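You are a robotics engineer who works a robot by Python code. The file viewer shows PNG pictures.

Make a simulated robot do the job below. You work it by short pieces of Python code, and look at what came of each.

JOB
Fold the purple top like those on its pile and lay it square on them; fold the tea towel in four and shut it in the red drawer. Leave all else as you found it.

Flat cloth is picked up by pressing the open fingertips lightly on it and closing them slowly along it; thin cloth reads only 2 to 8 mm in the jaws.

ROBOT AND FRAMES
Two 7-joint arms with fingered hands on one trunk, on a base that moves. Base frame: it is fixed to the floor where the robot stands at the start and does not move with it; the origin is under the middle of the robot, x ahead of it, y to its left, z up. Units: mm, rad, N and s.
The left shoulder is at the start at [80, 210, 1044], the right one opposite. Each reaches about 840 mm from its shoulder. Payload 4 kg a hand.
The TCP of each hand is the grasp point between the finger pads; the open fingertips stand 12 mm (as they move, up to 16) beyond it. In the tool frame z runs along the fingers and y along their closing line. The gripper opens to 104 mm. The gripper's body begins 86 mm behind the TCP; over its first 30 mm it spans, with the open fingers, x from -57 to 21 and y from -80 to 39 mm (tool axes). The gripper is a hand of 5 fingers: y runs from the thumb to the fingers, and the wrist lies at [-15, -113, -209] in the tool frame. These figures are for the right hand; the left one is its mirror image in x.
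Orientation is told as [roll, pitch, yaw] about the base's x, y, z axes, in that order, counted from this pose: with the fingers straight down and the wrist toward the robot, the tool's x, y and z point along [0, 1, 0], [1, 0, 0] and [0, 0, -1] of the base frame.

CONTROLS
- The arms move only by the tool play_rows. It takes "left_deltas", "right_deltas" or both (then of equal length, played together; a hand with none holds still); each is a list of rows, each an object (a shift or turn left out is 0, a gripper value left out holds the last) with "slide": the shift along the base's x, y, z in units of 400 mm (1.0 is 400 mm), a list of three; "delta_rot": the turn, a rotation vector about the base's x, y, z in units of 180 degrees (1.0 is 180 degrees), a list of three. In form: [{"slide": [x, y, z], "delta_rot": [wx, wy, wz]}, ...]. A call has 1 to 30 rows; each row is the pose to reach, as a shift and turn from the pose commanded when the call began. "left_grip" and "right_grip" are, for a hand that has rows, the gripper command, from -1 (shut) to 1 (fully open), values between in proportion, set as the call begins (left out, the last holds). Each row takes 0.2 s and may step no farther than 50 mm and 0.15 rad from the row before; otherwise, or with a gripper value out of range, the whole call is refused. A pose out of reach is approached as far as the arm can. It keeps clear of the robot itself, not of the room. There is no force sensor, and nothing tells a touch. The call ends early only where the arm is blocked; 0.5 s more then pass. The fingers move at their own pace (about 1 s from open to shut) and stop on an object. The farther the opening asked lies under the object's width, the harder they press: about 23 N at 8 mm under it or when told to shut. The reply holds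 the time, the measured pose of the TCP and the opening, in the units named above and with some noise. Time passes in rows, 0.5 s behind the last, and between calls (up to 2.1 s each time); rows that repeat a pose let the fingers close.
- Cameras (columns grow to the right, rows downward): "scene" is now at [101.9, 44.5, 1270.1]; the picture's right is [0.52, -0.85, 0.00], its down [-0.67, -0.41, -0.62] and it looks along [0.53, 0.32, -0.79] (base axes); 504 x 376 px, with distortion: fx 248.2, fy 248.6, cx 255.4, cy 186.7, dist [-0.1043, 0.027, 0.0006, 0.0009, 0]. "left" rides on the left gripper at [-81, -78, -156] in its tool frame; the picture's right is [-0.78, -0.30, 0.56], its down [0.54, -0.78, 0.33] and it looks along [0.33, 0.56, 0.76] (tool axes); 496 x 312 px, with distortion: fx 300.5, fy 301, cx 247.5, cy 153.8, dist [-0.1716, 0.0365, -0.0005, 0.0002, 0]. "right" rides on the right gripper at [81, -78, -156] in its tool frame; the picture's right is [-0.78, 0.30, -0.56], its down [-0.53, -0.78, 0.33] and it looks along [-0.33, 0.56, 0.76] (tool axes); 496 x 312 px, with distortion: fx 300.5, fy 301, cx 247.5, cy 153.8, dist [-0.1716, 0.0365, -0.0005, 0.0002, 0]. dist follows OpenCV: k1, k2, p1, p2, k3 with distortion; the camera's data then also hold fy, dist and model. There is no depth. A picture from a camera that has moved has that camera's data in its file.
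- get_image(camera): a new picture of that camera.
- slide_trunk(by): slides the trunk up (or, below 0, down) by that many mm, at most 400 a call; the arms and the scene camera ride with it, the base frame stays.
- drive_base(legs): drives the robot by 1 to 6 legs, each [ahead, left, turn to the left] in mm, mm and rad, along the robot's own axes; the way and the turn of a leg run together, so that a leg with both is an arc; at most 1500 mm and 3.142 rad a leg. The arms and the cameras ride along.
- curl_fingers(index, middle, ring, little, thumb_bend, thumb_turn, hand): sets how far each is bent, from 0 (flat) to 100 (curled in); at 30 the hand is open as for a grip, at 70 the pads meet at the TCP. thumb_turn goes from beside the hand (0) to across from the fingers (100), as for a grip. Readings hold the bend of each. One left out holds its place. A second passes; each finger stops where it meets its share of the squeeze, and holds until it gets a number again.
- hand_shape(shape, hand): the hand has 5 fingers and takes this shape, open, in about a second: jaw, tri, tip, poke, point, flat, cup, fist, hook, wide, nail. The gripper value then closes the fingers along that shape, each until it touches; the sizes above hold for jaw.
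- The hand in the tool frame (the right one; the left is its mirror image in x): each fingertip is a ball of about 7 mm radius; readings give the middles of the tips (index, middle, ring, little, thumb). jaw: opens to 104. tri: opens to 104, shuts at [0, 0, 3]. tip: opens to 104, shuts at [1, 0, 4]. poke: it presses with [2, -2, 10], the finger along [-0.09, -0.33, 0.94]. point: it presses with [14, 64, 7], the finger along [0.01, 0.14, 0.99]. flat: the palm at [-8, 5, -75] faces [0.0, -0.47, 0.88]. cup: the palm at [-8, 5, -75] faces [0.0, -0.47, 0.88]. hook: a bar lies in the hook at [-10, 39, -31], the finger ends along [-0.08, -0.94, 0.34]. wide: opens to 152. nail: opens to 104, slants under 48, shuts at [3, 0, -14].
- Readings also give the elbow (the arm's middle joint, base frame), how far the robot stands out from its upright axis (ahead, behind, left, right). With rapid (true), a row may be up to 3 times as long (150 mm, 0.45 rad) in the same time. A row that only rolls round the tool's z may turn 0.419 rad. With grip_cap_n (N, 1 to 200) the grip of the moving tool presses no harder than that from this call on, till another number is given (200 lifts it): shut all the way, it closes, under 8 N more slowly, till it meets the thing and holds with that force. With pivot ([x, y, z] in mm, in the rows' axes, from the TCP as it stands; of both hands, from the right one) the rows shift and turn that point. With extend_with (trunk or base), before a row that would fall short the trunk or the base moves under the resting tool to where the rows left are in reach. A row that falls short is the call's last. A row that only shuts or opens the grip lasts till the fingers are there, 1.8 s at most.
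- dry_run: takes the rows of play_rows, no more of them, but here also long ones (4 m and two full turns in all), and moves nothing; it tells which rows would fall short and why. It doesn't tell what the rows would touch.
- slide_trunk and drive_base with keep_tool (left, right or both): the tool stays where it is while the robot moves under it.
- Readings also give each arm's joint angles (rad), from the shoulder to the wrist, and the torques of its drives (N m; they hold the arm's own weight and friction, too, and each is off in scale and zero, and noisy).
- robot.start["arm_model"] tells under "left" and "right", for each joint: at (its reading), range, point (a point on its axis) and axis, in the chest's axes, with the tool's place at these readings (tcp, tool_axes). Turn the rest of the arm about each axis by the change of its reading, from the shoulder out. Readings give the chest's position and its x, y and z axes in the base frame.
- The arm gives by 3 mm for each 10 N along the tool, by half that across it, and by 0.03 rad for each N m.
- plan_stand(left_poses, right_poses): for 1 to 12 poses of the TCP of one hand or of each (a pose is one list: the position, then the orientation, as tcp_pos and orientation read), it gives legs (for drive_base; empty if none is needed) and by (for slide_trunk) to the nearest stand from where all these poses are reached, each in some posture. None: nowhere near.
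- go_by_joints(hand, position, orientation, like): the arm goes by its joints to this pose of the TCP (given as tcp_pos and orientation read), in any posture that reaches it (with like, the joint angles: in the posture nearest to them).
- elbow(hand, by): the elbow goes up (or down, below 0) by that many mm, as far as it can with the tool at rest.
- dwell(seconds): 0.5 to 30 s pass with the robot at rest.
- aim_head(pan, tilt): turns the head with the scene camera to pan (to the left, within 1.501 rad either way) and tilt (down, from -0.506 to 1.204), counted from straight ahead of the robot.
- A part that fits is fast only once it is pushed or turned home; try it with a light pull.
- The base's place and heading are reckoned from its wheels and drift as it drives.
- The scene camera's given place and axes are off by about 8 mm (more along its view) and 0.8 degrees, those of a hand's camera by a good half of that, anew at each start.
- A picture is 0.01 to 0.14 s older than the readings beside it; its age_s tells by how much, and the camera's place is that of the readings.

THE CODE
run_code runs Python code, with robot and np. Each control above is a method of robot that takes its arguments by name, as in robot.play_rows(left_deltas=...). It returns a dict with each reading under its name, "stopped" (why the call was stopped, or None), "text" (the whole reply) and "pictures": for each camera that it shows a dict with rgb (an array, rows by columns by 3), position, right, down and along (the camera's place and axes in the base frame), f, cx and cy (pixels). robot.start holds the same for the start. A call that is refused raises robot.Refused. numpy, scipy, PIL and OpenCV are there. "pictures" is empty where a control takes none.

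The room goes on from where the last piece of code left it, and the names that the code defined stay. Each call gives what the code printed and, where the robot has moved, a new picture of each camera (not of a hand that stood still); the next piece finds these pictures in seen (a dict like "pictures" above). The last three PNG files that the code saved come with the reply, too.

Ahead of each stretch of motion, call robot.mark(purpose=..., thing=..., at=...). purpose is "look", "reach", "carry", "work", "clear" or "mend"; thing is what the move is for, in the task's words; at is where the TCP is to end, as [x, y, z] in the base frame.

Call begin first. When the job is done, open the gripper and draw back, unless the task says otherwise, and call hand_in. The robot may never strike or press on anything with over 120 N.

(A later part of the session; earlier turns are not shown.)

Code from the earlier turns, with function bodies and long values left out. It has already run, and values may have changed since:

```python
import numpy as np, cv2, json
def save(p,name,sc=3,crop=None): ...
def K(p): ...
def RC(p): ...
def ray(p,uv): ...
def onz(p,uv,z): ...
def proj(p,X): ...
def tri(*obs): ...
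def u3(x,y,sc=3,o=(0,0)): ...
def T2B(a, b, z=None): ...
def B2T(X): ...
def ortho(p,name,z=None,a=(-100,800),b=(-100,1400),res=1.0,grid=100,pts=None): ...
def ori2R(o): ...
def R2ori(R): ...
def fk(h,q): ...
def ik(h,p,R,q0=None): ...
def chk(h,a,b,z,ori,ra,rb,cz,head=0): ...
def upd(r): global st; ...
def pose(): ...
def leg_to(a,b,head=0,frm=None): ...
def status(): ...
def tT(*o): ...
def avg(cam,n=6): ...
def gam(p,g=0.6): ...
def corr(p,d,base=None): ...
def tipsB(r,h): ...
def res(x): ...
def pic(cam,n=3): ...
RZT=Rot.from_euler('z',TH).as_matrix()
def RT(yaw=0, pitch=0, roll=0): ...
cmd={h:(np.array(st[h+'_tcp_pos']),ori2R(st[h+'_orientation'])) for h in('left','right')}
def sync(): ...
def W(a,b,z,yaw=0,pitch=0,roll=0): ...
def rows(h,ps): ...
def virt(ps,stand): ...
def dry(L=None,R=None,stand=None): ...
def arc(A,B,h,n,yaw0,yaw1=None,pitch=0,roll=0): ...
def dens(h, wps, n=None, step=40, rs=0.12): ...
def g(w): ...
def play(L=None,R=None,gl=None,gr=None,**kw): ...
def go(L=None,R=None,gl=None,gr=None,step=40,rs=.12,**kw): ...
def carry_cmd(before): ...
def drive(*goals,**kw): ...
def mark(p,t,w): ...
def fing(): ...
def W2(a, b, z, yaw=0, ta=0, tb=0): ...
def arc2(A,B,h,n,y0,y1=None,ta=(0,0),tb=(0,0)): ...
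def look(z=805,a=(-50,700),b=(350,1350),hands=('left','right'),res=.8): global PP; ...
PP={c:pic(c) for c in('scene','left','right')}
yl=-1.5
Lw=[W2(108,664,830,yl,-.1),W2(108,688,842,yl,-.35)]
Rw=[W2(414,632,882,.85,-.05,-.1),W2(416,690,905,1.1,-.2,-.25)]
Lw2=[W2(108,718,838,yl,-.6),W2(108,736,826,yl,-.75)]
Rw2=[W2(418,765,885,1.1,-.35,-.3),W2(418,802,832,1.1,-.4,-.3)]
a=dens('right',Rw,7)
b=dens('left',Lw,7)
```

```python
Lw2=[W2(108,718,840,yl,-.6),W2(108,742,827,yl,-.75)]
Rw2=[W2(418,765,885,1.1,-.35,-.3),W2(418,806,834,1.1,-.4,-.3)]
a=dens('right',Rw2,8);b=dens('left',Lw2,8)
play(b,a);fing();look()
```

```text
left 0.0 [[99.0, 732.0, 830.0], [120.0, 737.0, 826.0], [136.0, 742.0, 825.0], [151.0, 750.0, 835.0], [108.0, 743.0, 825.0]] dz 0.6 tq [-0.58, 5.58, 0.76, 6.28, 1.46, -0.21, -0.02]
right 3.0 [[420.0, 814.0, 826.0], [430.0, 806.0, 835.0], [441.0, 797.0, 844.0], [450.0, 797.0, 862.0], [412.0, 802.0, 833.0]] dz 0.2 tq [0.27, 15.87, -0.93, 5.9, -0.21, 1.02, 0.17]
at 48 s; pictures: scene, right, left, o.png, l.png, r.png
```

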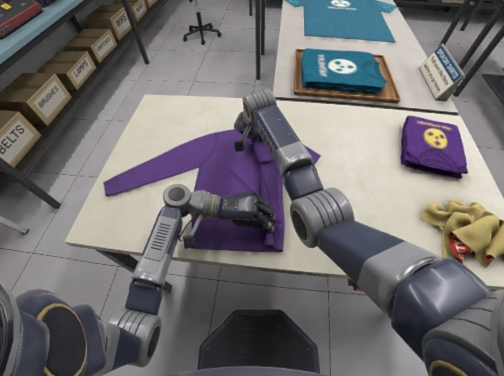

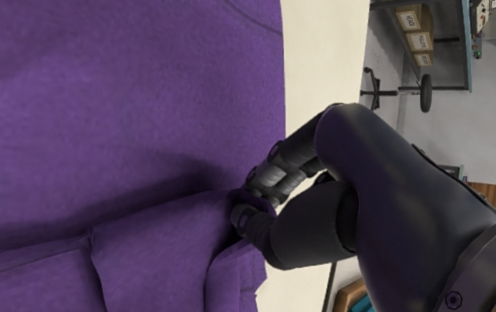

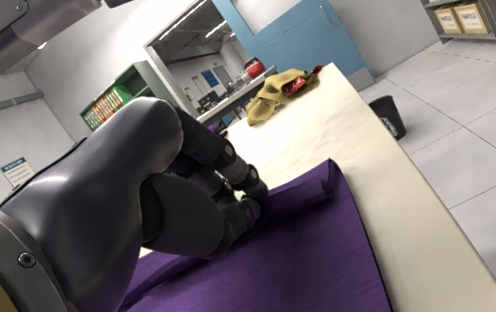

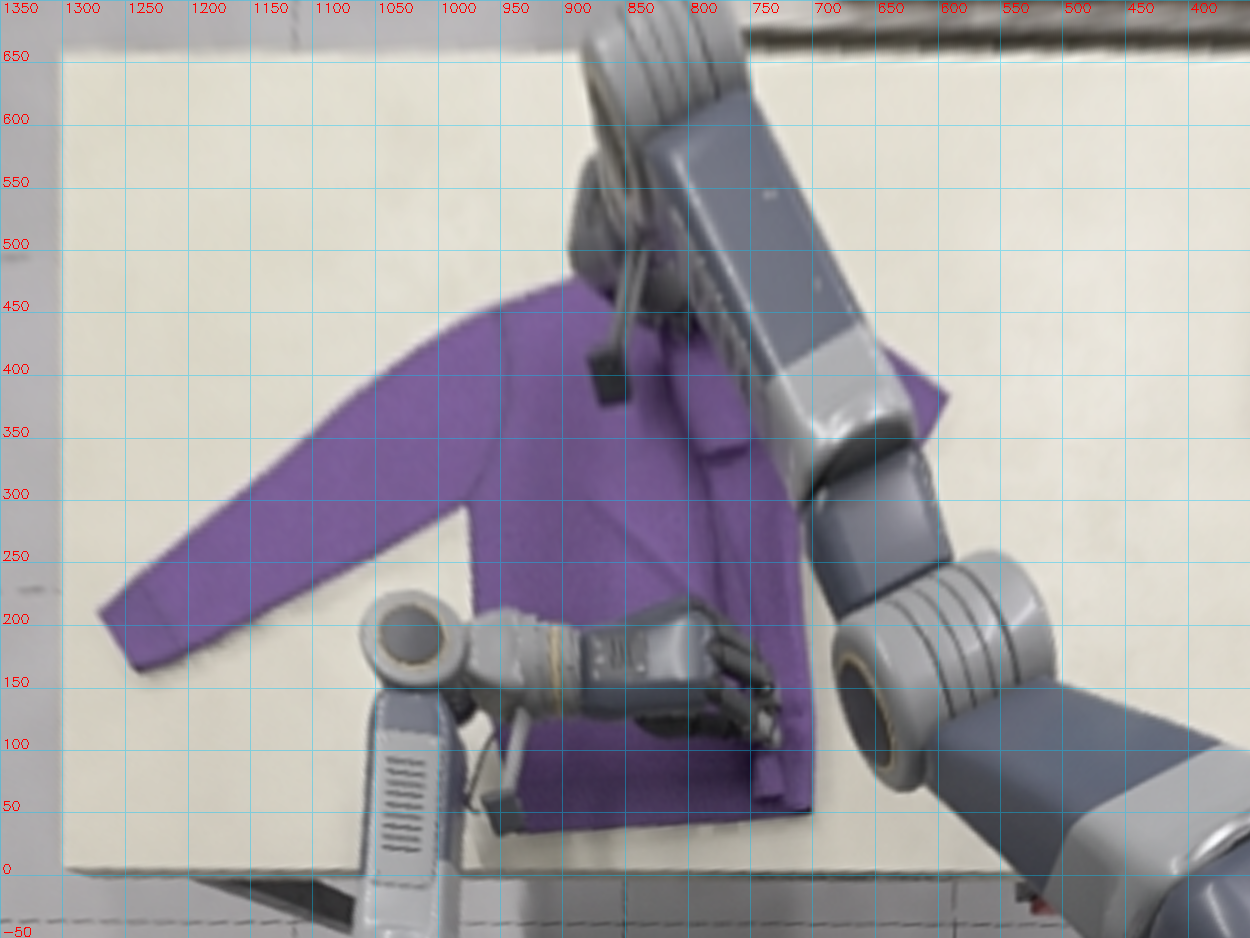

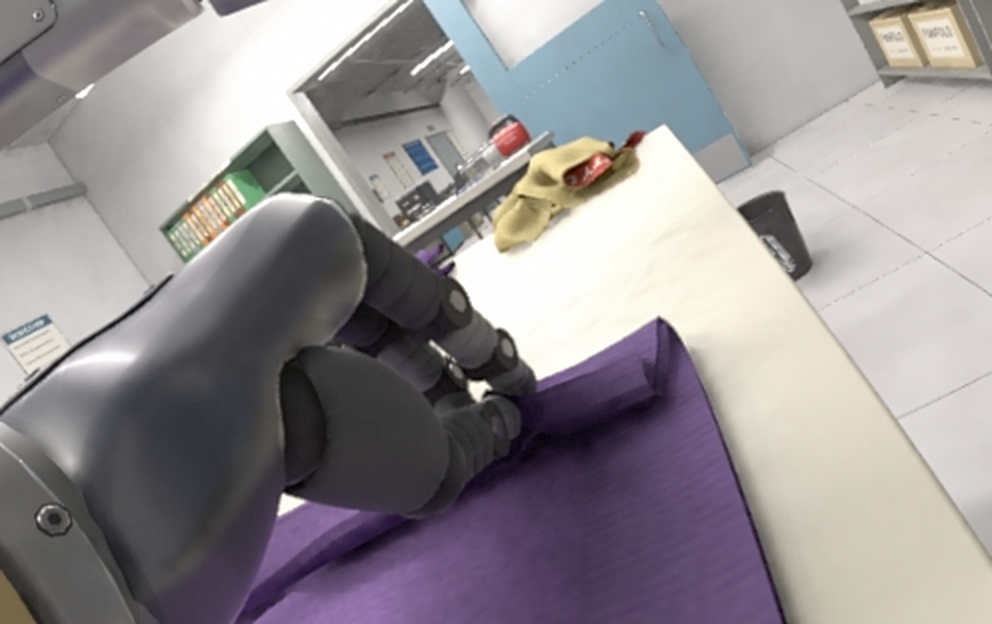

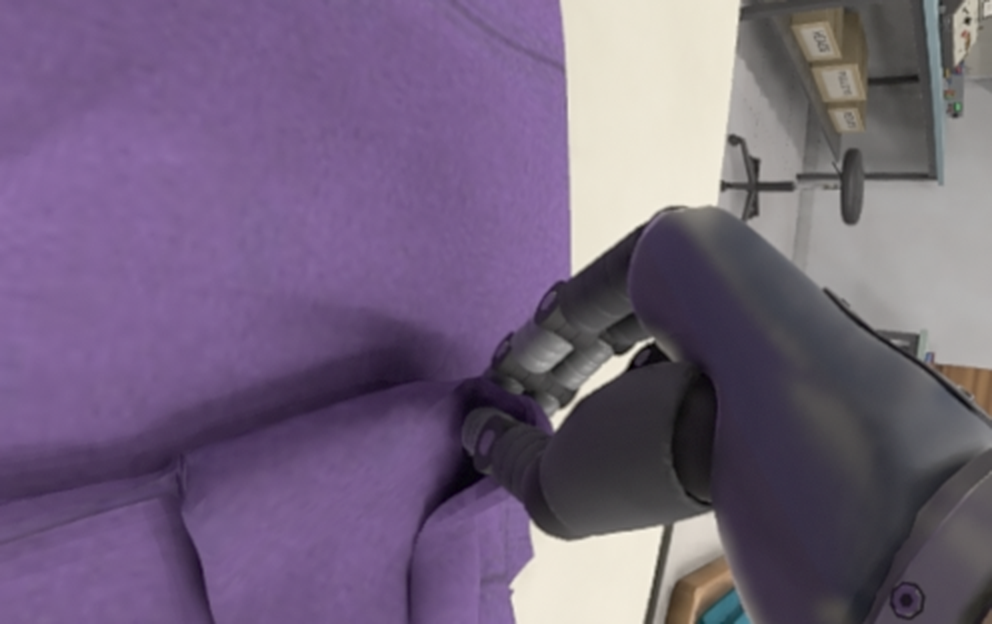

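```python
mark('clear','purple top',W2(330,560,900,.3))
play(gl=18,gr=28)
Lw=[W2(108,768,830,yl,-.7),W2(108,800,850,yl,-.5),W2(110,900,920,-1.0,-.1),W2(120,1000,930,-.4,0)]
Rw=[W2(414,808,870,1.1,-.35,-.3),W2(400,740,925,.9,-.2,-.2),W2(340,560,920,.3,0,0),W2(320,520,900,.2,0,0)]
go(Lw,Rw,step=30)
fing();look(hands=('right',))
```

```text
left 17.8 [[133.0, 989.0, 926.0], [140.0, 1005.0, 926.0], [148.0, 1018.0, 929.0], [155.0, 1031.0, 942.0], [106.0, 1007.0, 926.0]] dz 0.5 tq [-0.38, 6.21, 1.22, 4.36, 0.34, 0.82, -0.16]
right 26.5 [[339.0, 532.0, 896.0], [343.0, 515.0, 896.0], [346.0, 500.0, 899.0], [351.0, 484.0, 912.0], [298.0, 517.0, 897.0]] dz -0.1 tq [-0.34, 10.68, -2.01, 4.41, 0.2, 0.75, 0.09]
at 53 s; pictures: scene, right, left, o.png, r.png
```

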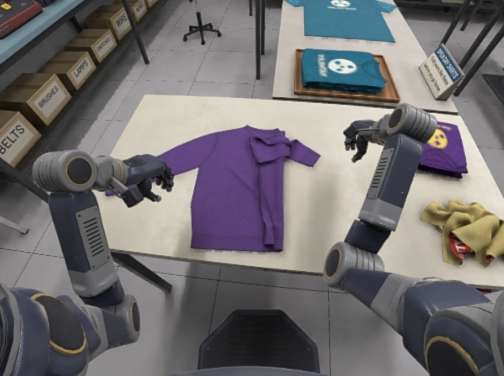

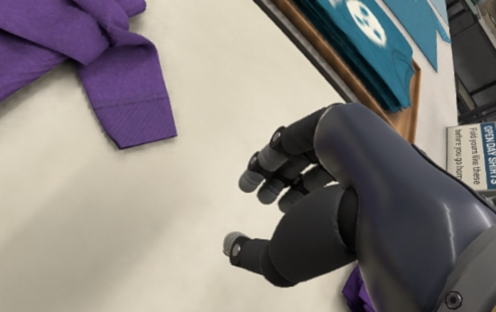

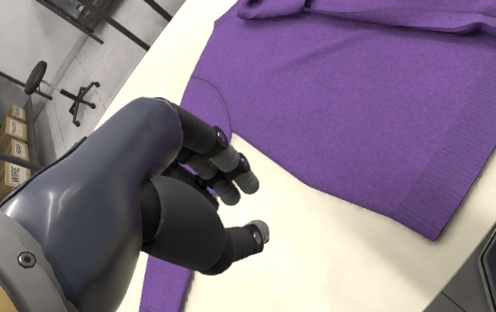

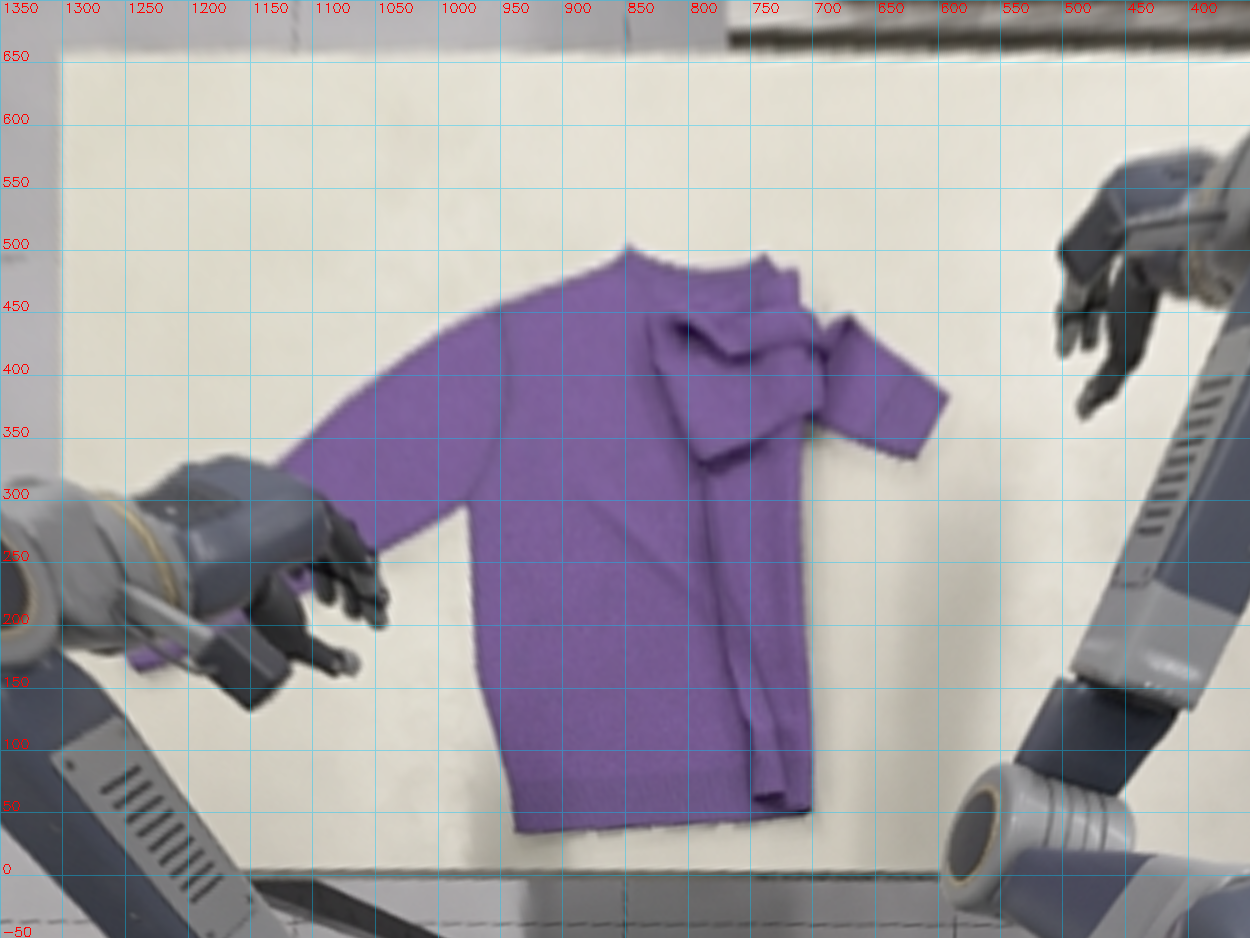

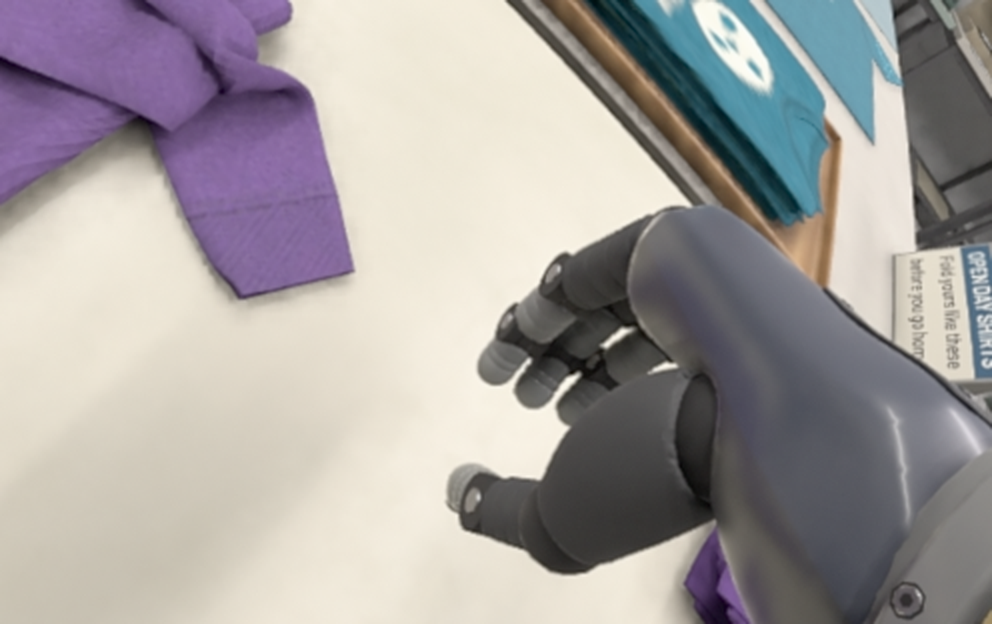

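```python
def pinch(L=None,R=None,shl=(0,0),shr=(0,0),mid=15):
    # close in two steps while shifting by the given amounts (table frame)
    def sh(h,d,f): p,Rm=cmd[h]; return [(p+RZT@np.array([d[0],d[1],0.])*f,Rm)]
    play(sh('left',shl,.5) if L else None,sh('right',shr,.5) if R else None,gl=mid if L else None,gr=mid if R else None)
    play(sh('left',shl,.5)*2 if L else None,sh('right',shr,.5)*2 if R else None,gl=0 if L else None,gr=0 if R else None)
Rw=[W2(352,600,850,.95),W2(361,618,822,1.08),W2(361,618,808,1.08)]
mark('reach','purple top',Rw[-1])
a=dens('right',Rw,step=22);print(dry(None,a)[:60])
play(None,a,gr=31)
pinch(R=True)
fing();look(hands=('right',))
```

```text
every row is in reach
right fingertips at the last pose, as 
left 17.8 [[132.0, 989.0, 927.0], [139.0, 1005.0, 927.0], [147.0, 1019.0, 930.0], [154.0, 1031.0, 942.0], [104.0, 1007.0, 927.0]] dz 1.0 tq [0.04, 6.1, 1.45, 4.17, 0.39, 0.78, -0.11]
right 7.4 [[359.0, 630.0, 808.0], [375.0, 623.0, 808.0], [388.0, 615.0, 811.0], [403.0, 608.0, 823.0], [362.0, 623.0, 814.0]] dz 3.5 tq [-0.09, 9.62, -1.32, 2.42, -0.15, -0.01, 0.08]
at 57 s; pictures: scene, right, o.png, r.png
```

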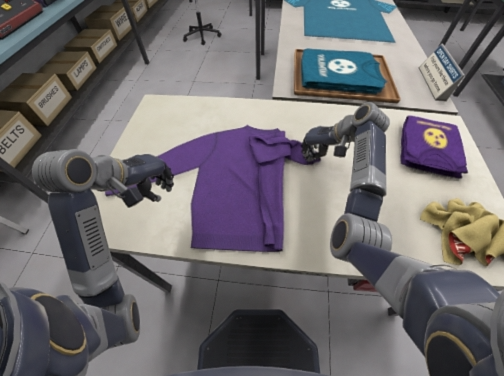

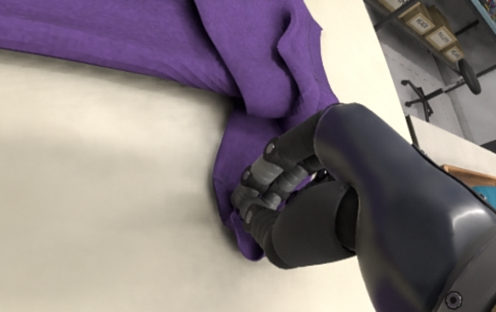

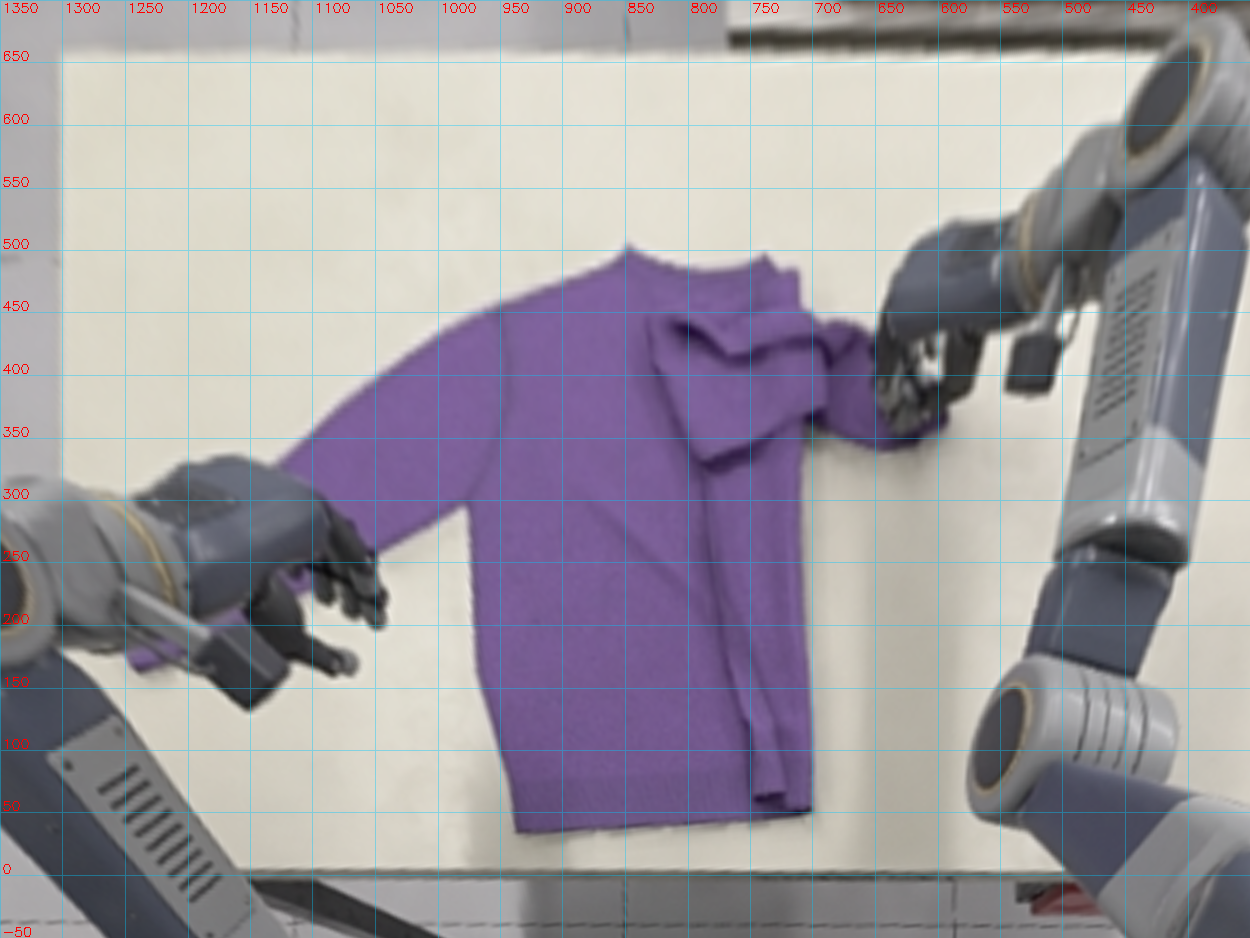

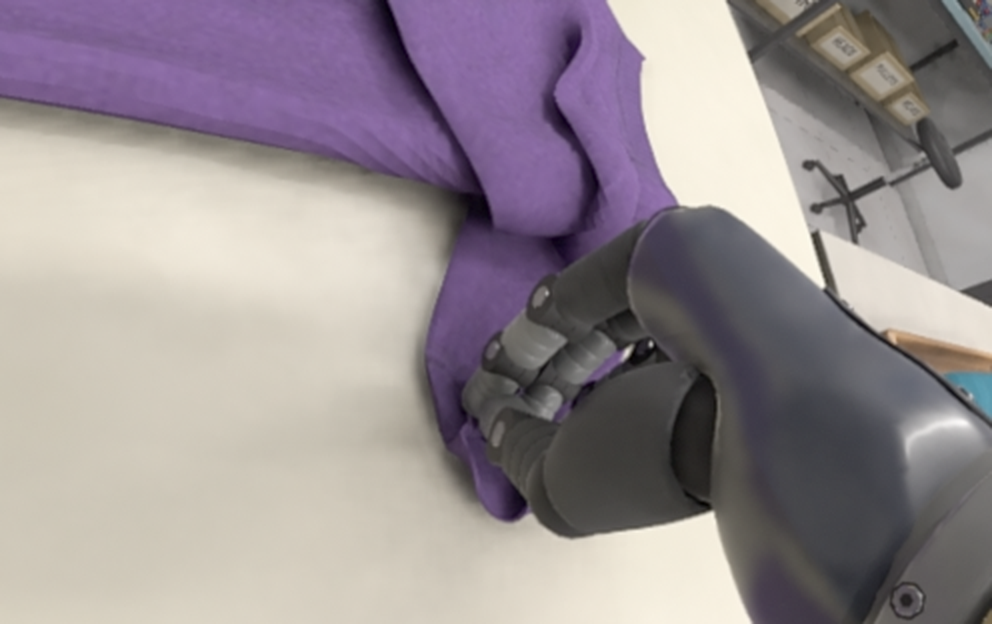

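```python
Rw=[W2(352,606,850,1.05),W2(345,660,940,.9),W2(310,760,995,.6),W2(230,795,935,.35),W2(165,795,850,.2)]
a=dens('right',Rw,step=28);print(dry(None,a)[:200])
mark('work','purple top',Rw[-1])
play(None,a);fing();look()
```

```text
every row is in reach
right fingertips at the last pose, as now bent (base frame): [[484.0, 891.0, 847.0], [494.0, 876.0, 847.0], [500.0, 861.0, 849.0], [509.0, 848.0, 862.0], [483.0, 884.0, 853.0]]
left 17.8 [[132.0, 989.0, 926.0], [139.0, 1005.0, 926.0], [147.0, 1019.0, 929.0], [154.0, 1032.0, 942.0], [105.0, 1007.0, 926.0]] dz 0.5 tq [-0.06, 6.51, 1.43, 3.97, 0.33, 0.89, -0.12]
right 2.1 [[172.0, 801.0, 846.0], [174.0, 788.0, 846.0], [173.0, 769.0, 851.0], [177.0, 755.0, 863.0], [167.0, 798.0, 853.0]] dz 0.6 tq [-0.12, 7.79, -1.41, 4.28, -0.58, 0.68, 0.13]
at 61 s; pictures: scene, right, o.png, l.png, r.png
```

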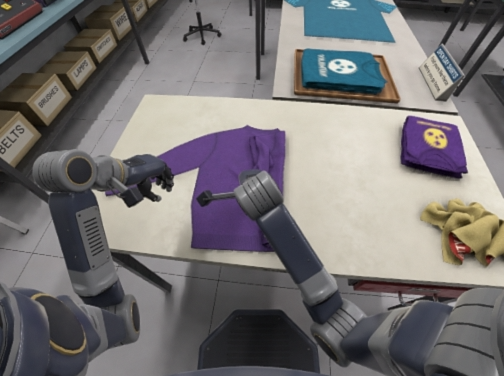

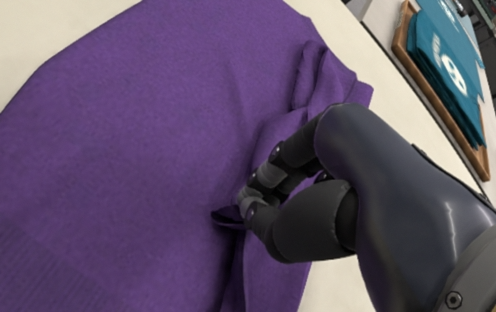

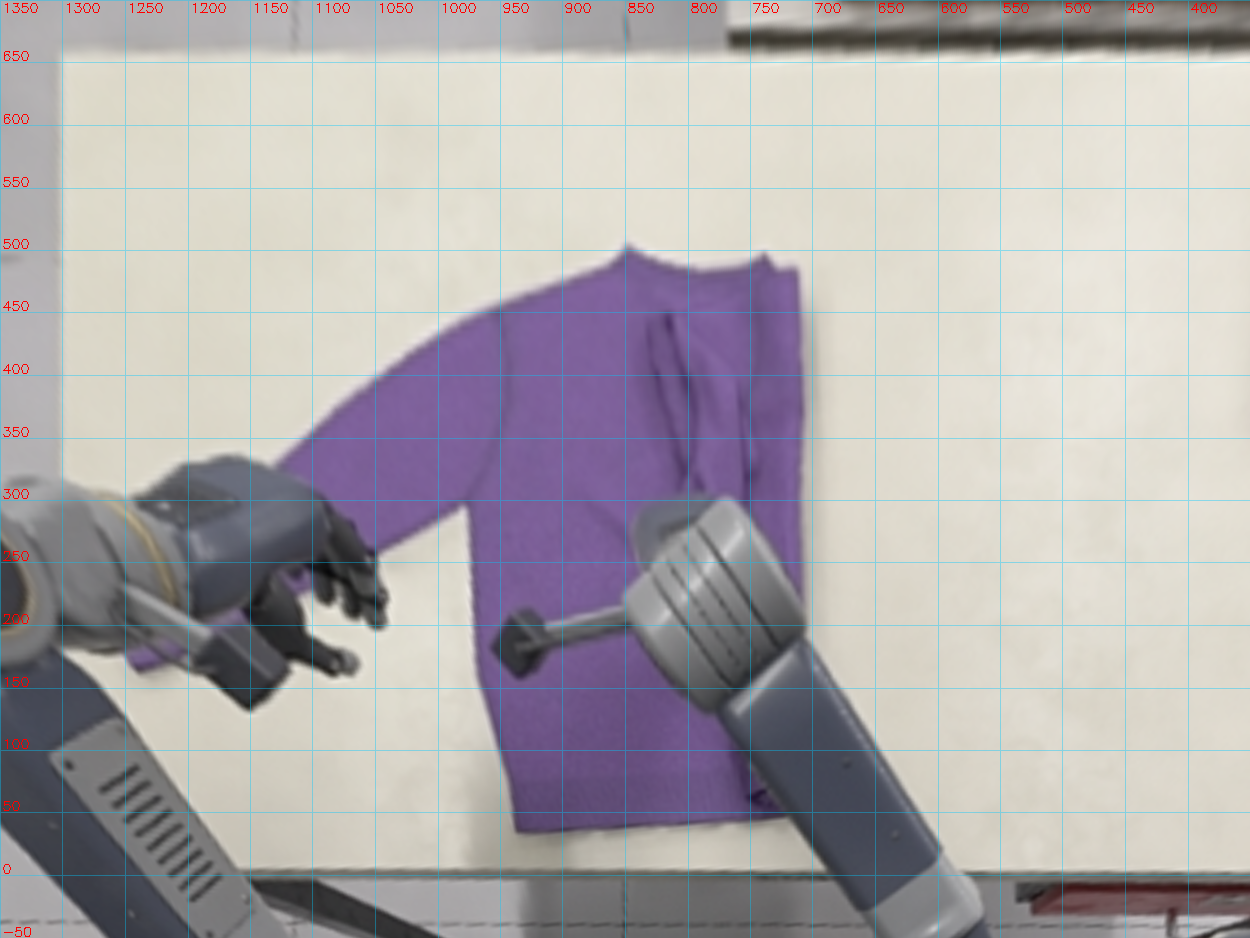

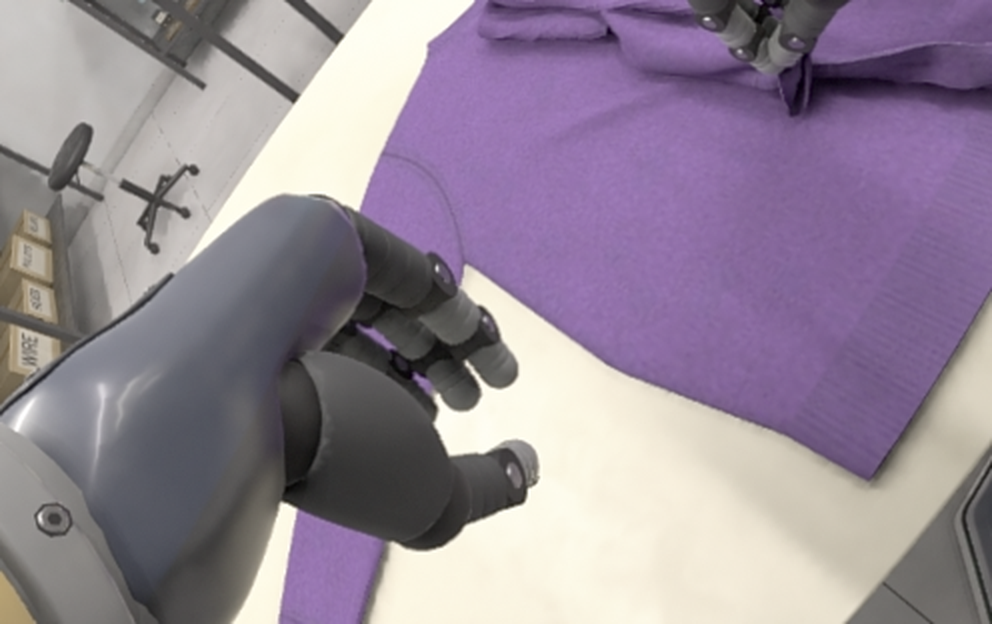

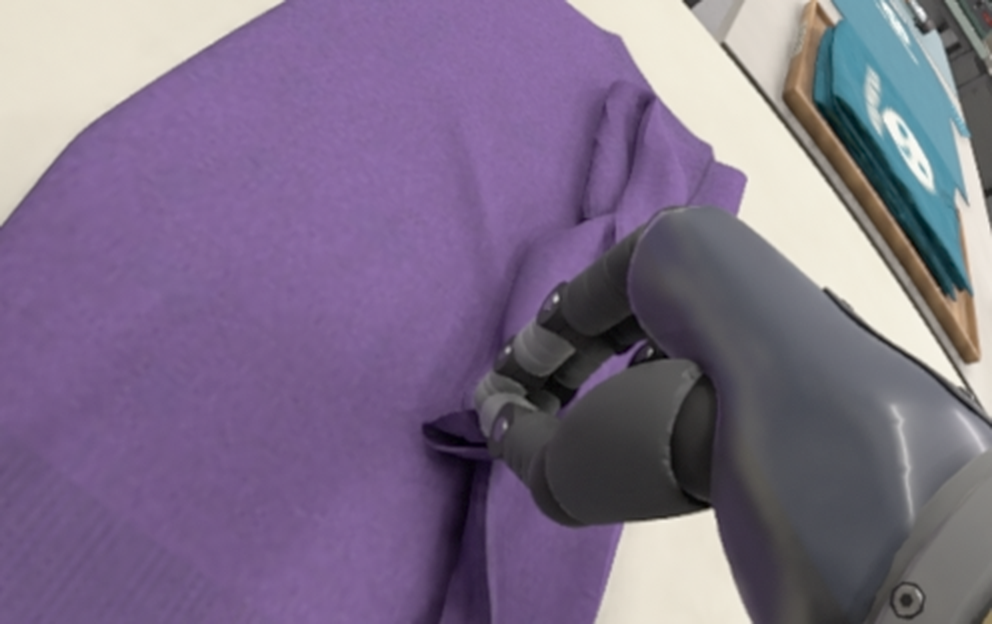

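```python
Rw=[W2(140,780,838,.1),W2(122,770,830,.05)]
mark('work','purple top',Rw[-1])
go(None,Rw,step=18)
play(gr=24)
Rw=[W2(112,768,850,.05),W2(100,720,905,.5),W2(100,640,925,.9)]
mark('clear','purple top',Rw[-1])
go([W2(150,1070,935,-.5)],Rw,gl=44,gr=29,step=35)
mark('reach','purple top',W2(395,1010,860))
drive((-272,850,-.1));status()
look()
```

```text
t 67.7 robot [-269.881  850.799   -0.101] chest z 1194.2 out [529.0, 270.0, 420.0, 291.0]
left [ 212.6 1095.7  935.3] [-0.006 -0.001 -0.704] w 42.9 elb [ -74. 1154.  928.] q [ 0.84  0.55 -0.42  1.82  0.79 -1.83 -0.62]
right [ 75.8 689.1 923.7] [-0.007 -0.001  0.693] w 29.6 elb [-183.  650.  895.] q [-0.35  0.18  0.42  2.26  0.44 -1.94 -0.61]
at 68 s; pictures: scene, right, left, o.png, l.png, r.png
```

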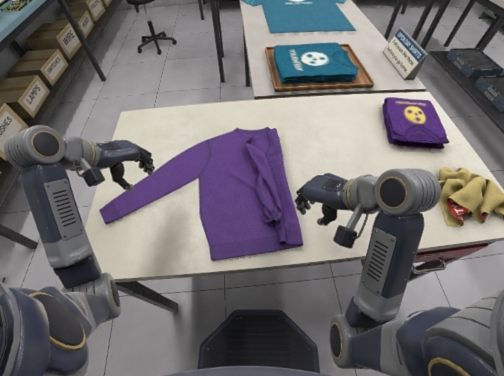

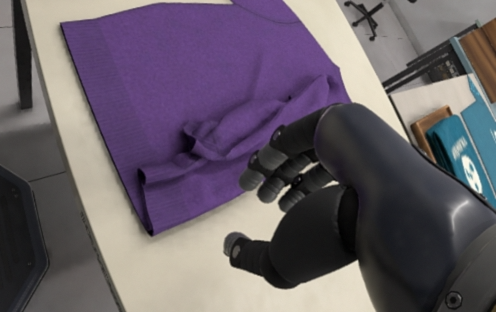

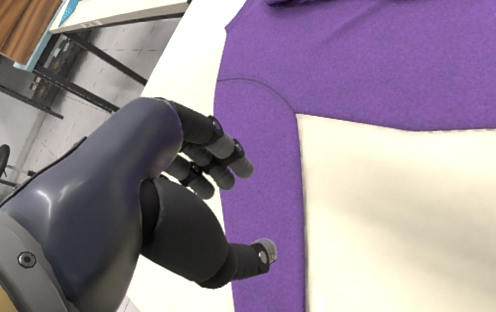

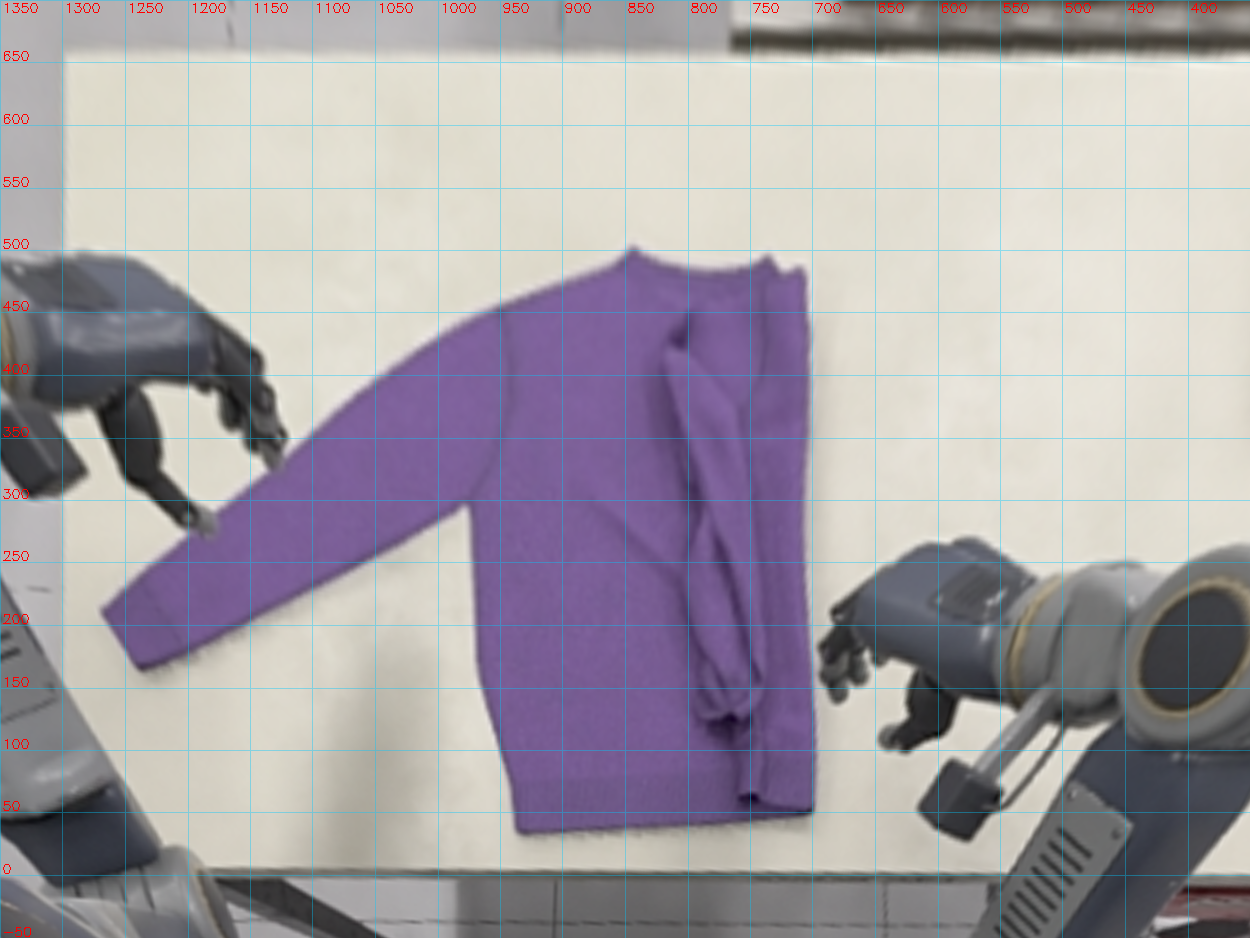

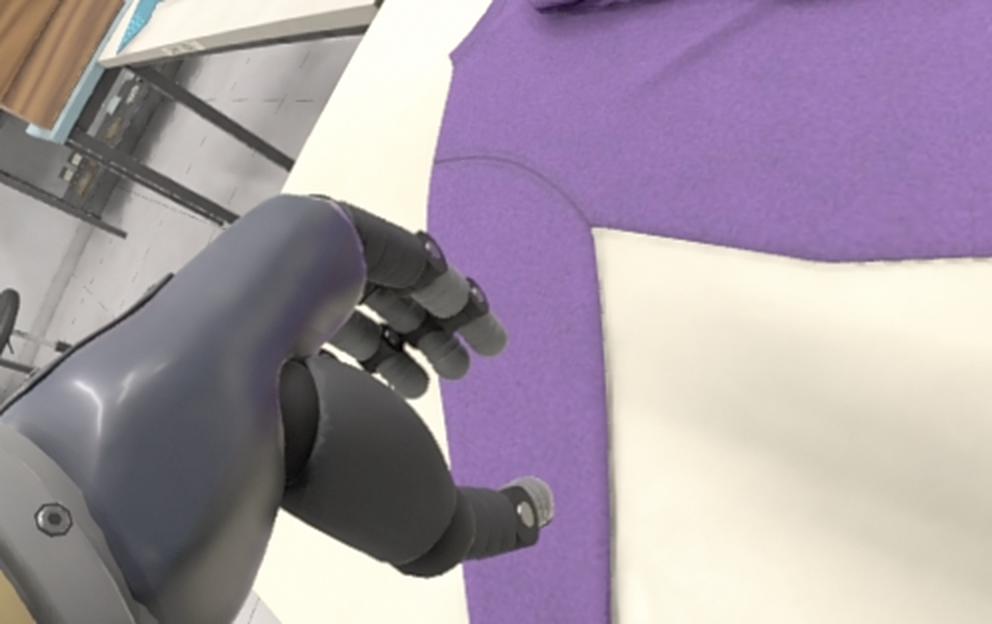

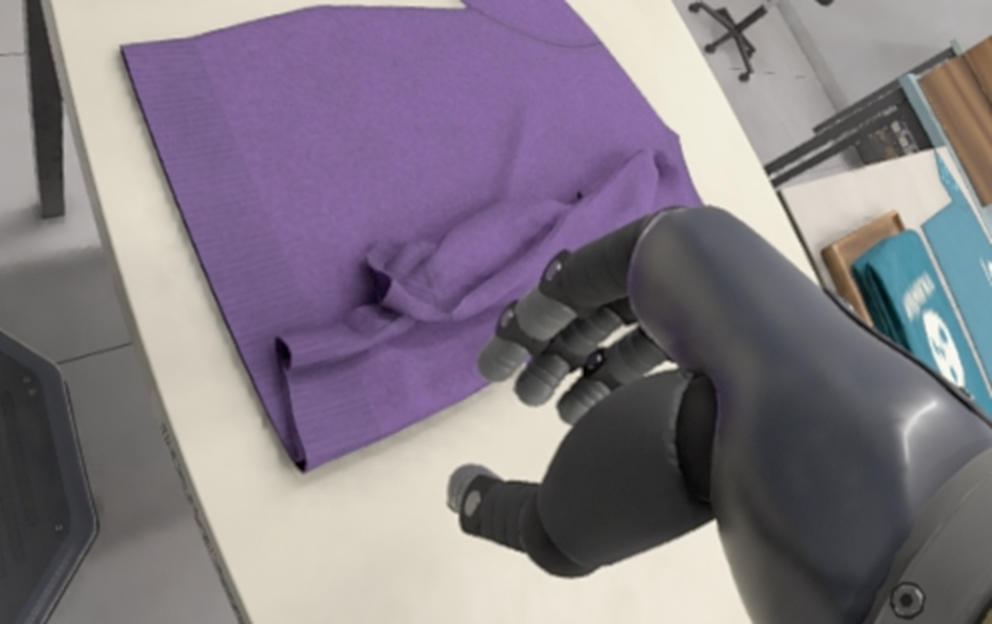

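```python
yr=1.5;yl=-.9
Lw=[W2(350,1040,890,-.85),W2(392,1015,835,yl),W2(392,1015,808,yl)]
Rw=[W2(90,800,905,1.2),W2(97,920,855,yr),W2(97,932,825,yr),W2(97,932,808,yr)]
b=dens('left',Lw,14,25);a=dens('right',Rw,14,25)
Lf=[W2(404,965,872,-1.0,.05,-.1),W2(408,905,900,-1.1,.2,-.25),W2(410,835,884,-1.1,.35,-.3),W2(410,797,836,-1.1,.4,-.3)]
Rf=[W2(97,915,827,yr,.1),W2(97,897,835,yr,.35),W2(97,872,834,yr,.6),W2(97,851,827,yr,.75)]
print(dry(b+Lf,a+Rf)[:300])
```

```text
every row is in reach
left fingertips at the last pose, as now bent (base frame): [[735.0, 931.0, 825.0], [746.0, 941.0, 832.0], [757.0, 950.0, 842.0], [767.0, 951.0, 860.0], [697.0, 974.0, 841.0]]
right fingertips at the last pose, as now bent (base frame): [[392.0, 930.0, 840.0], [408.0, 934.0, 83
at 68 s; pictures: scene
```

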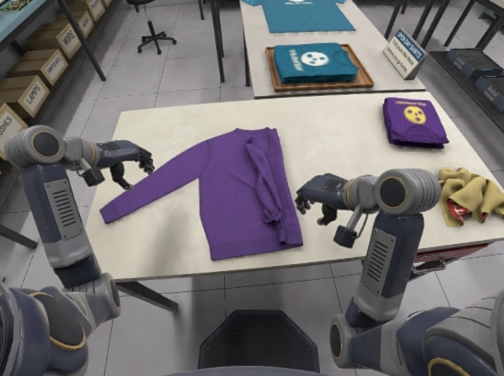

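```python
mark('reach','purple top',Lw[-1])
play(b,a)
play([W2(396,1009,808,yl)],[W2(97,928,808,yr)],gl=24,gr=16)
play([W2(401,1003,808,yl)]*2,[W2(97,925,808,yr)]*2,gl=0,gr=0)
fing();look()
```

```text
left 16.4 [[402.0, 989.0, 809.0], [416.0, 999.0, 810.0], [430.0, 1010.0, 810.0], [443.0, 1017.0, 824.0], [396.0, 1004.0, 812.0]] dz 3.2 tq [-0.17, 11.38, 1.54, 4.14, 0.14, 0.31, -0.24]
right 9.4 [[91.0, 936.0, 808.0], [108.0, 935.0, 809.0], [124.0, 932.0, 811.0], [140.0, 933.0, 822.0], [96.0, 924.0, 812.0]] dz 3.2 tq [0.07, 5.95, -0.55, 3.2, -0.04, 0.17, 0.07]
at 73 s; pictures: scene, right, left, o.png, l.png, r.png
```

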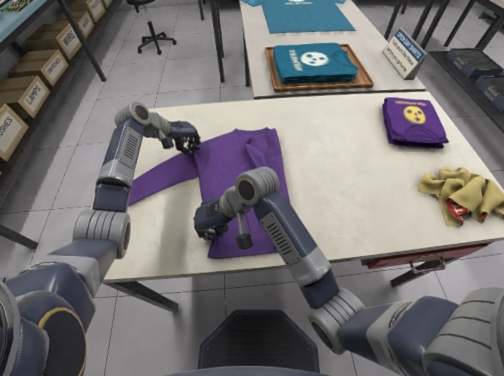

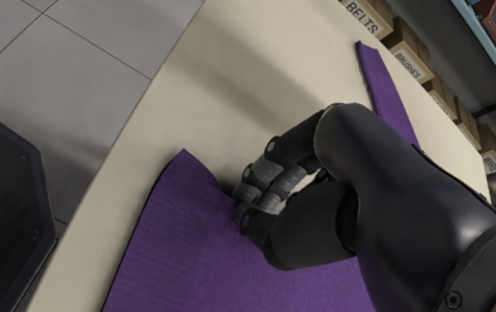

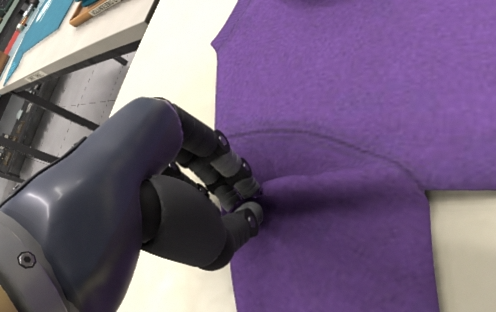

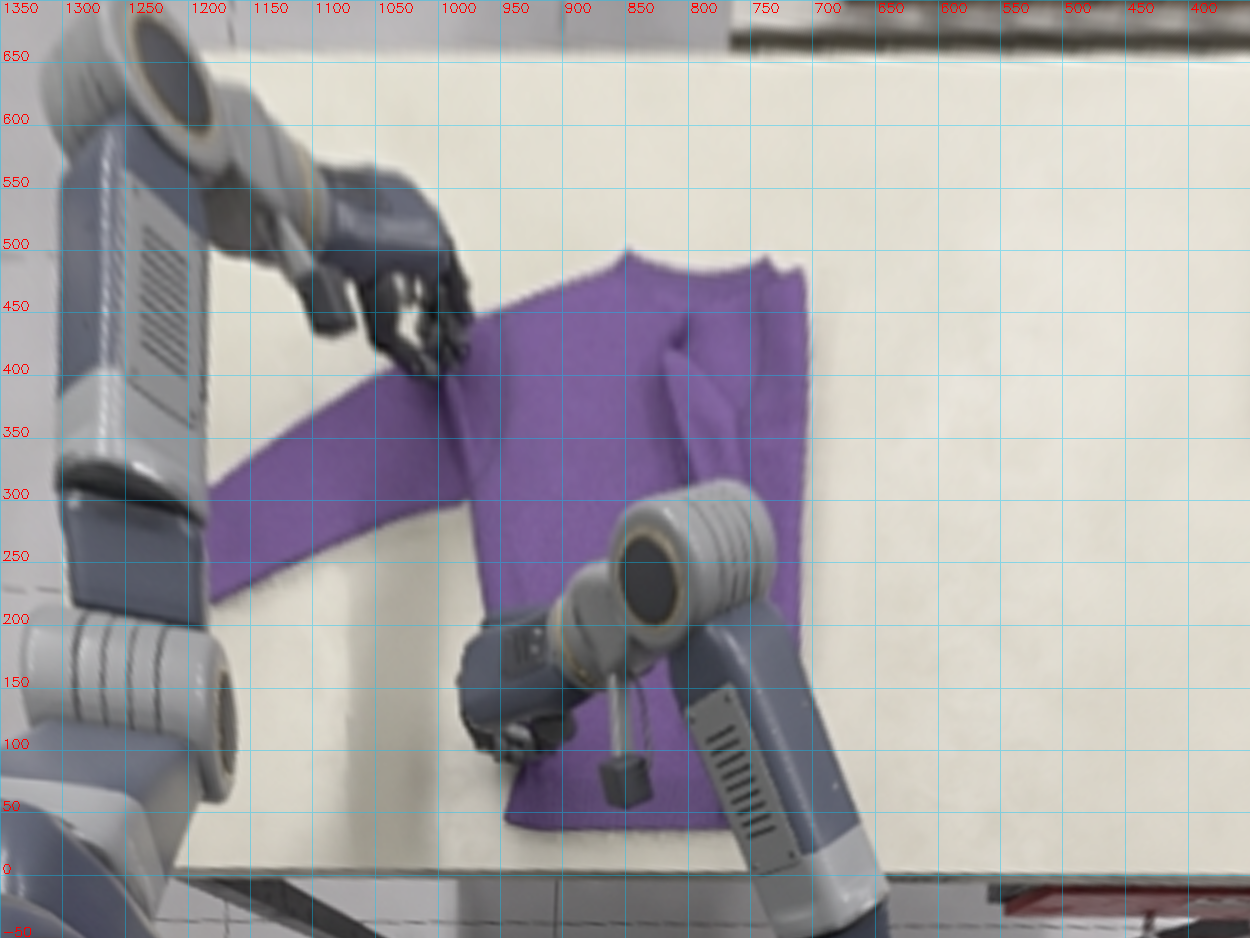

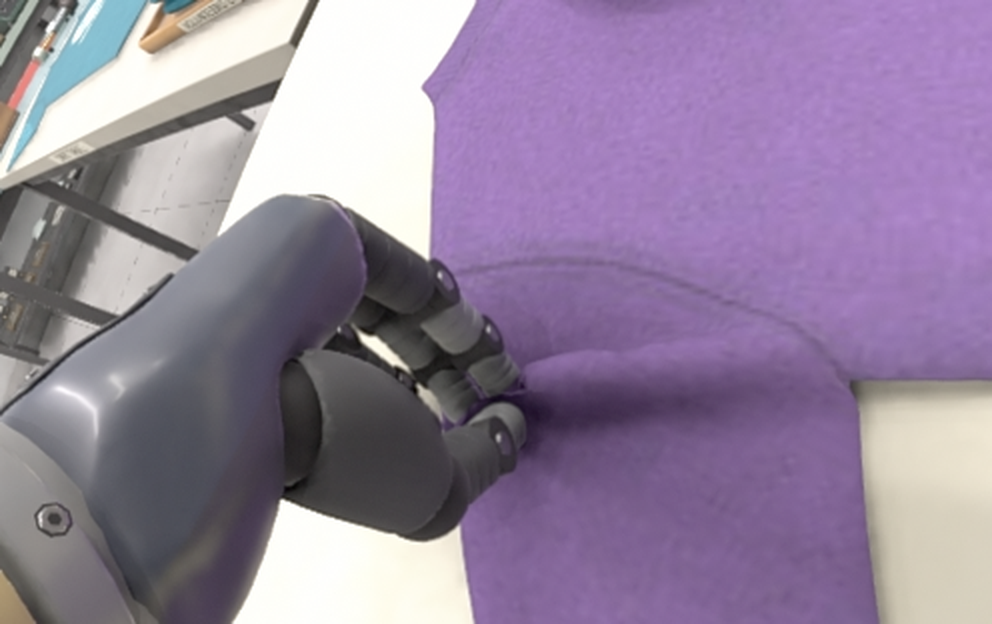

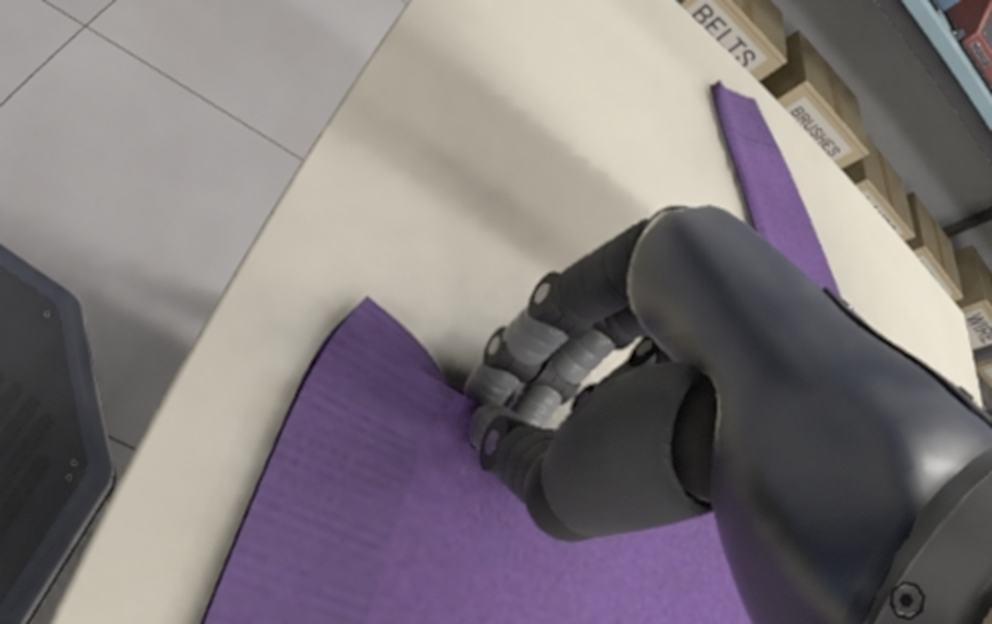

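```python
Lf=[W2(404,965,872,-1.0,.05,-.1),W2(408,907,900,-1.1,.2,-.25),W2(410,835,884,-1.1,.35,-.3),W2(410,799,836,-1.1,.4,-.3)]
Rf=[W2(97,919,826,yr,.1),W2(97,903,833,yr,.35),W2(97,880,833,yr,.6),W2(97,861,827,yr,.75)]
mark('work','purple top',Lf[-1])
play(dens('left',Lf[:2],8),dens('right',Rf[:2],8));fing();look()
```

```text
left 2.3 [[407.0, 895.0, 893.0], [421.0, 904.0, 901.0], [432.0, 918.0, 910.0], [443.0, 919.0, 926.0], [403.0, 909.0, 900.0]] dz 1.6 tq [0.49, 14.92, 3.45, 5.9, 0.29, 1.07, -0.17]
right 5.3 [[92.0, 912.0, 832.0], [107.0, 907.0, 833.0], [123.0, 903.0, 833.0], [139.0, 899.0, 846.0], [95.0, 898.0, 833.0]] dz -0.2 tq [-0.64, 6.46, -0.94, 4.95, 1.01, 0.21, 0.22]
at 75 s; pictures: scene, right, left, o.png, l.png, r.png
```

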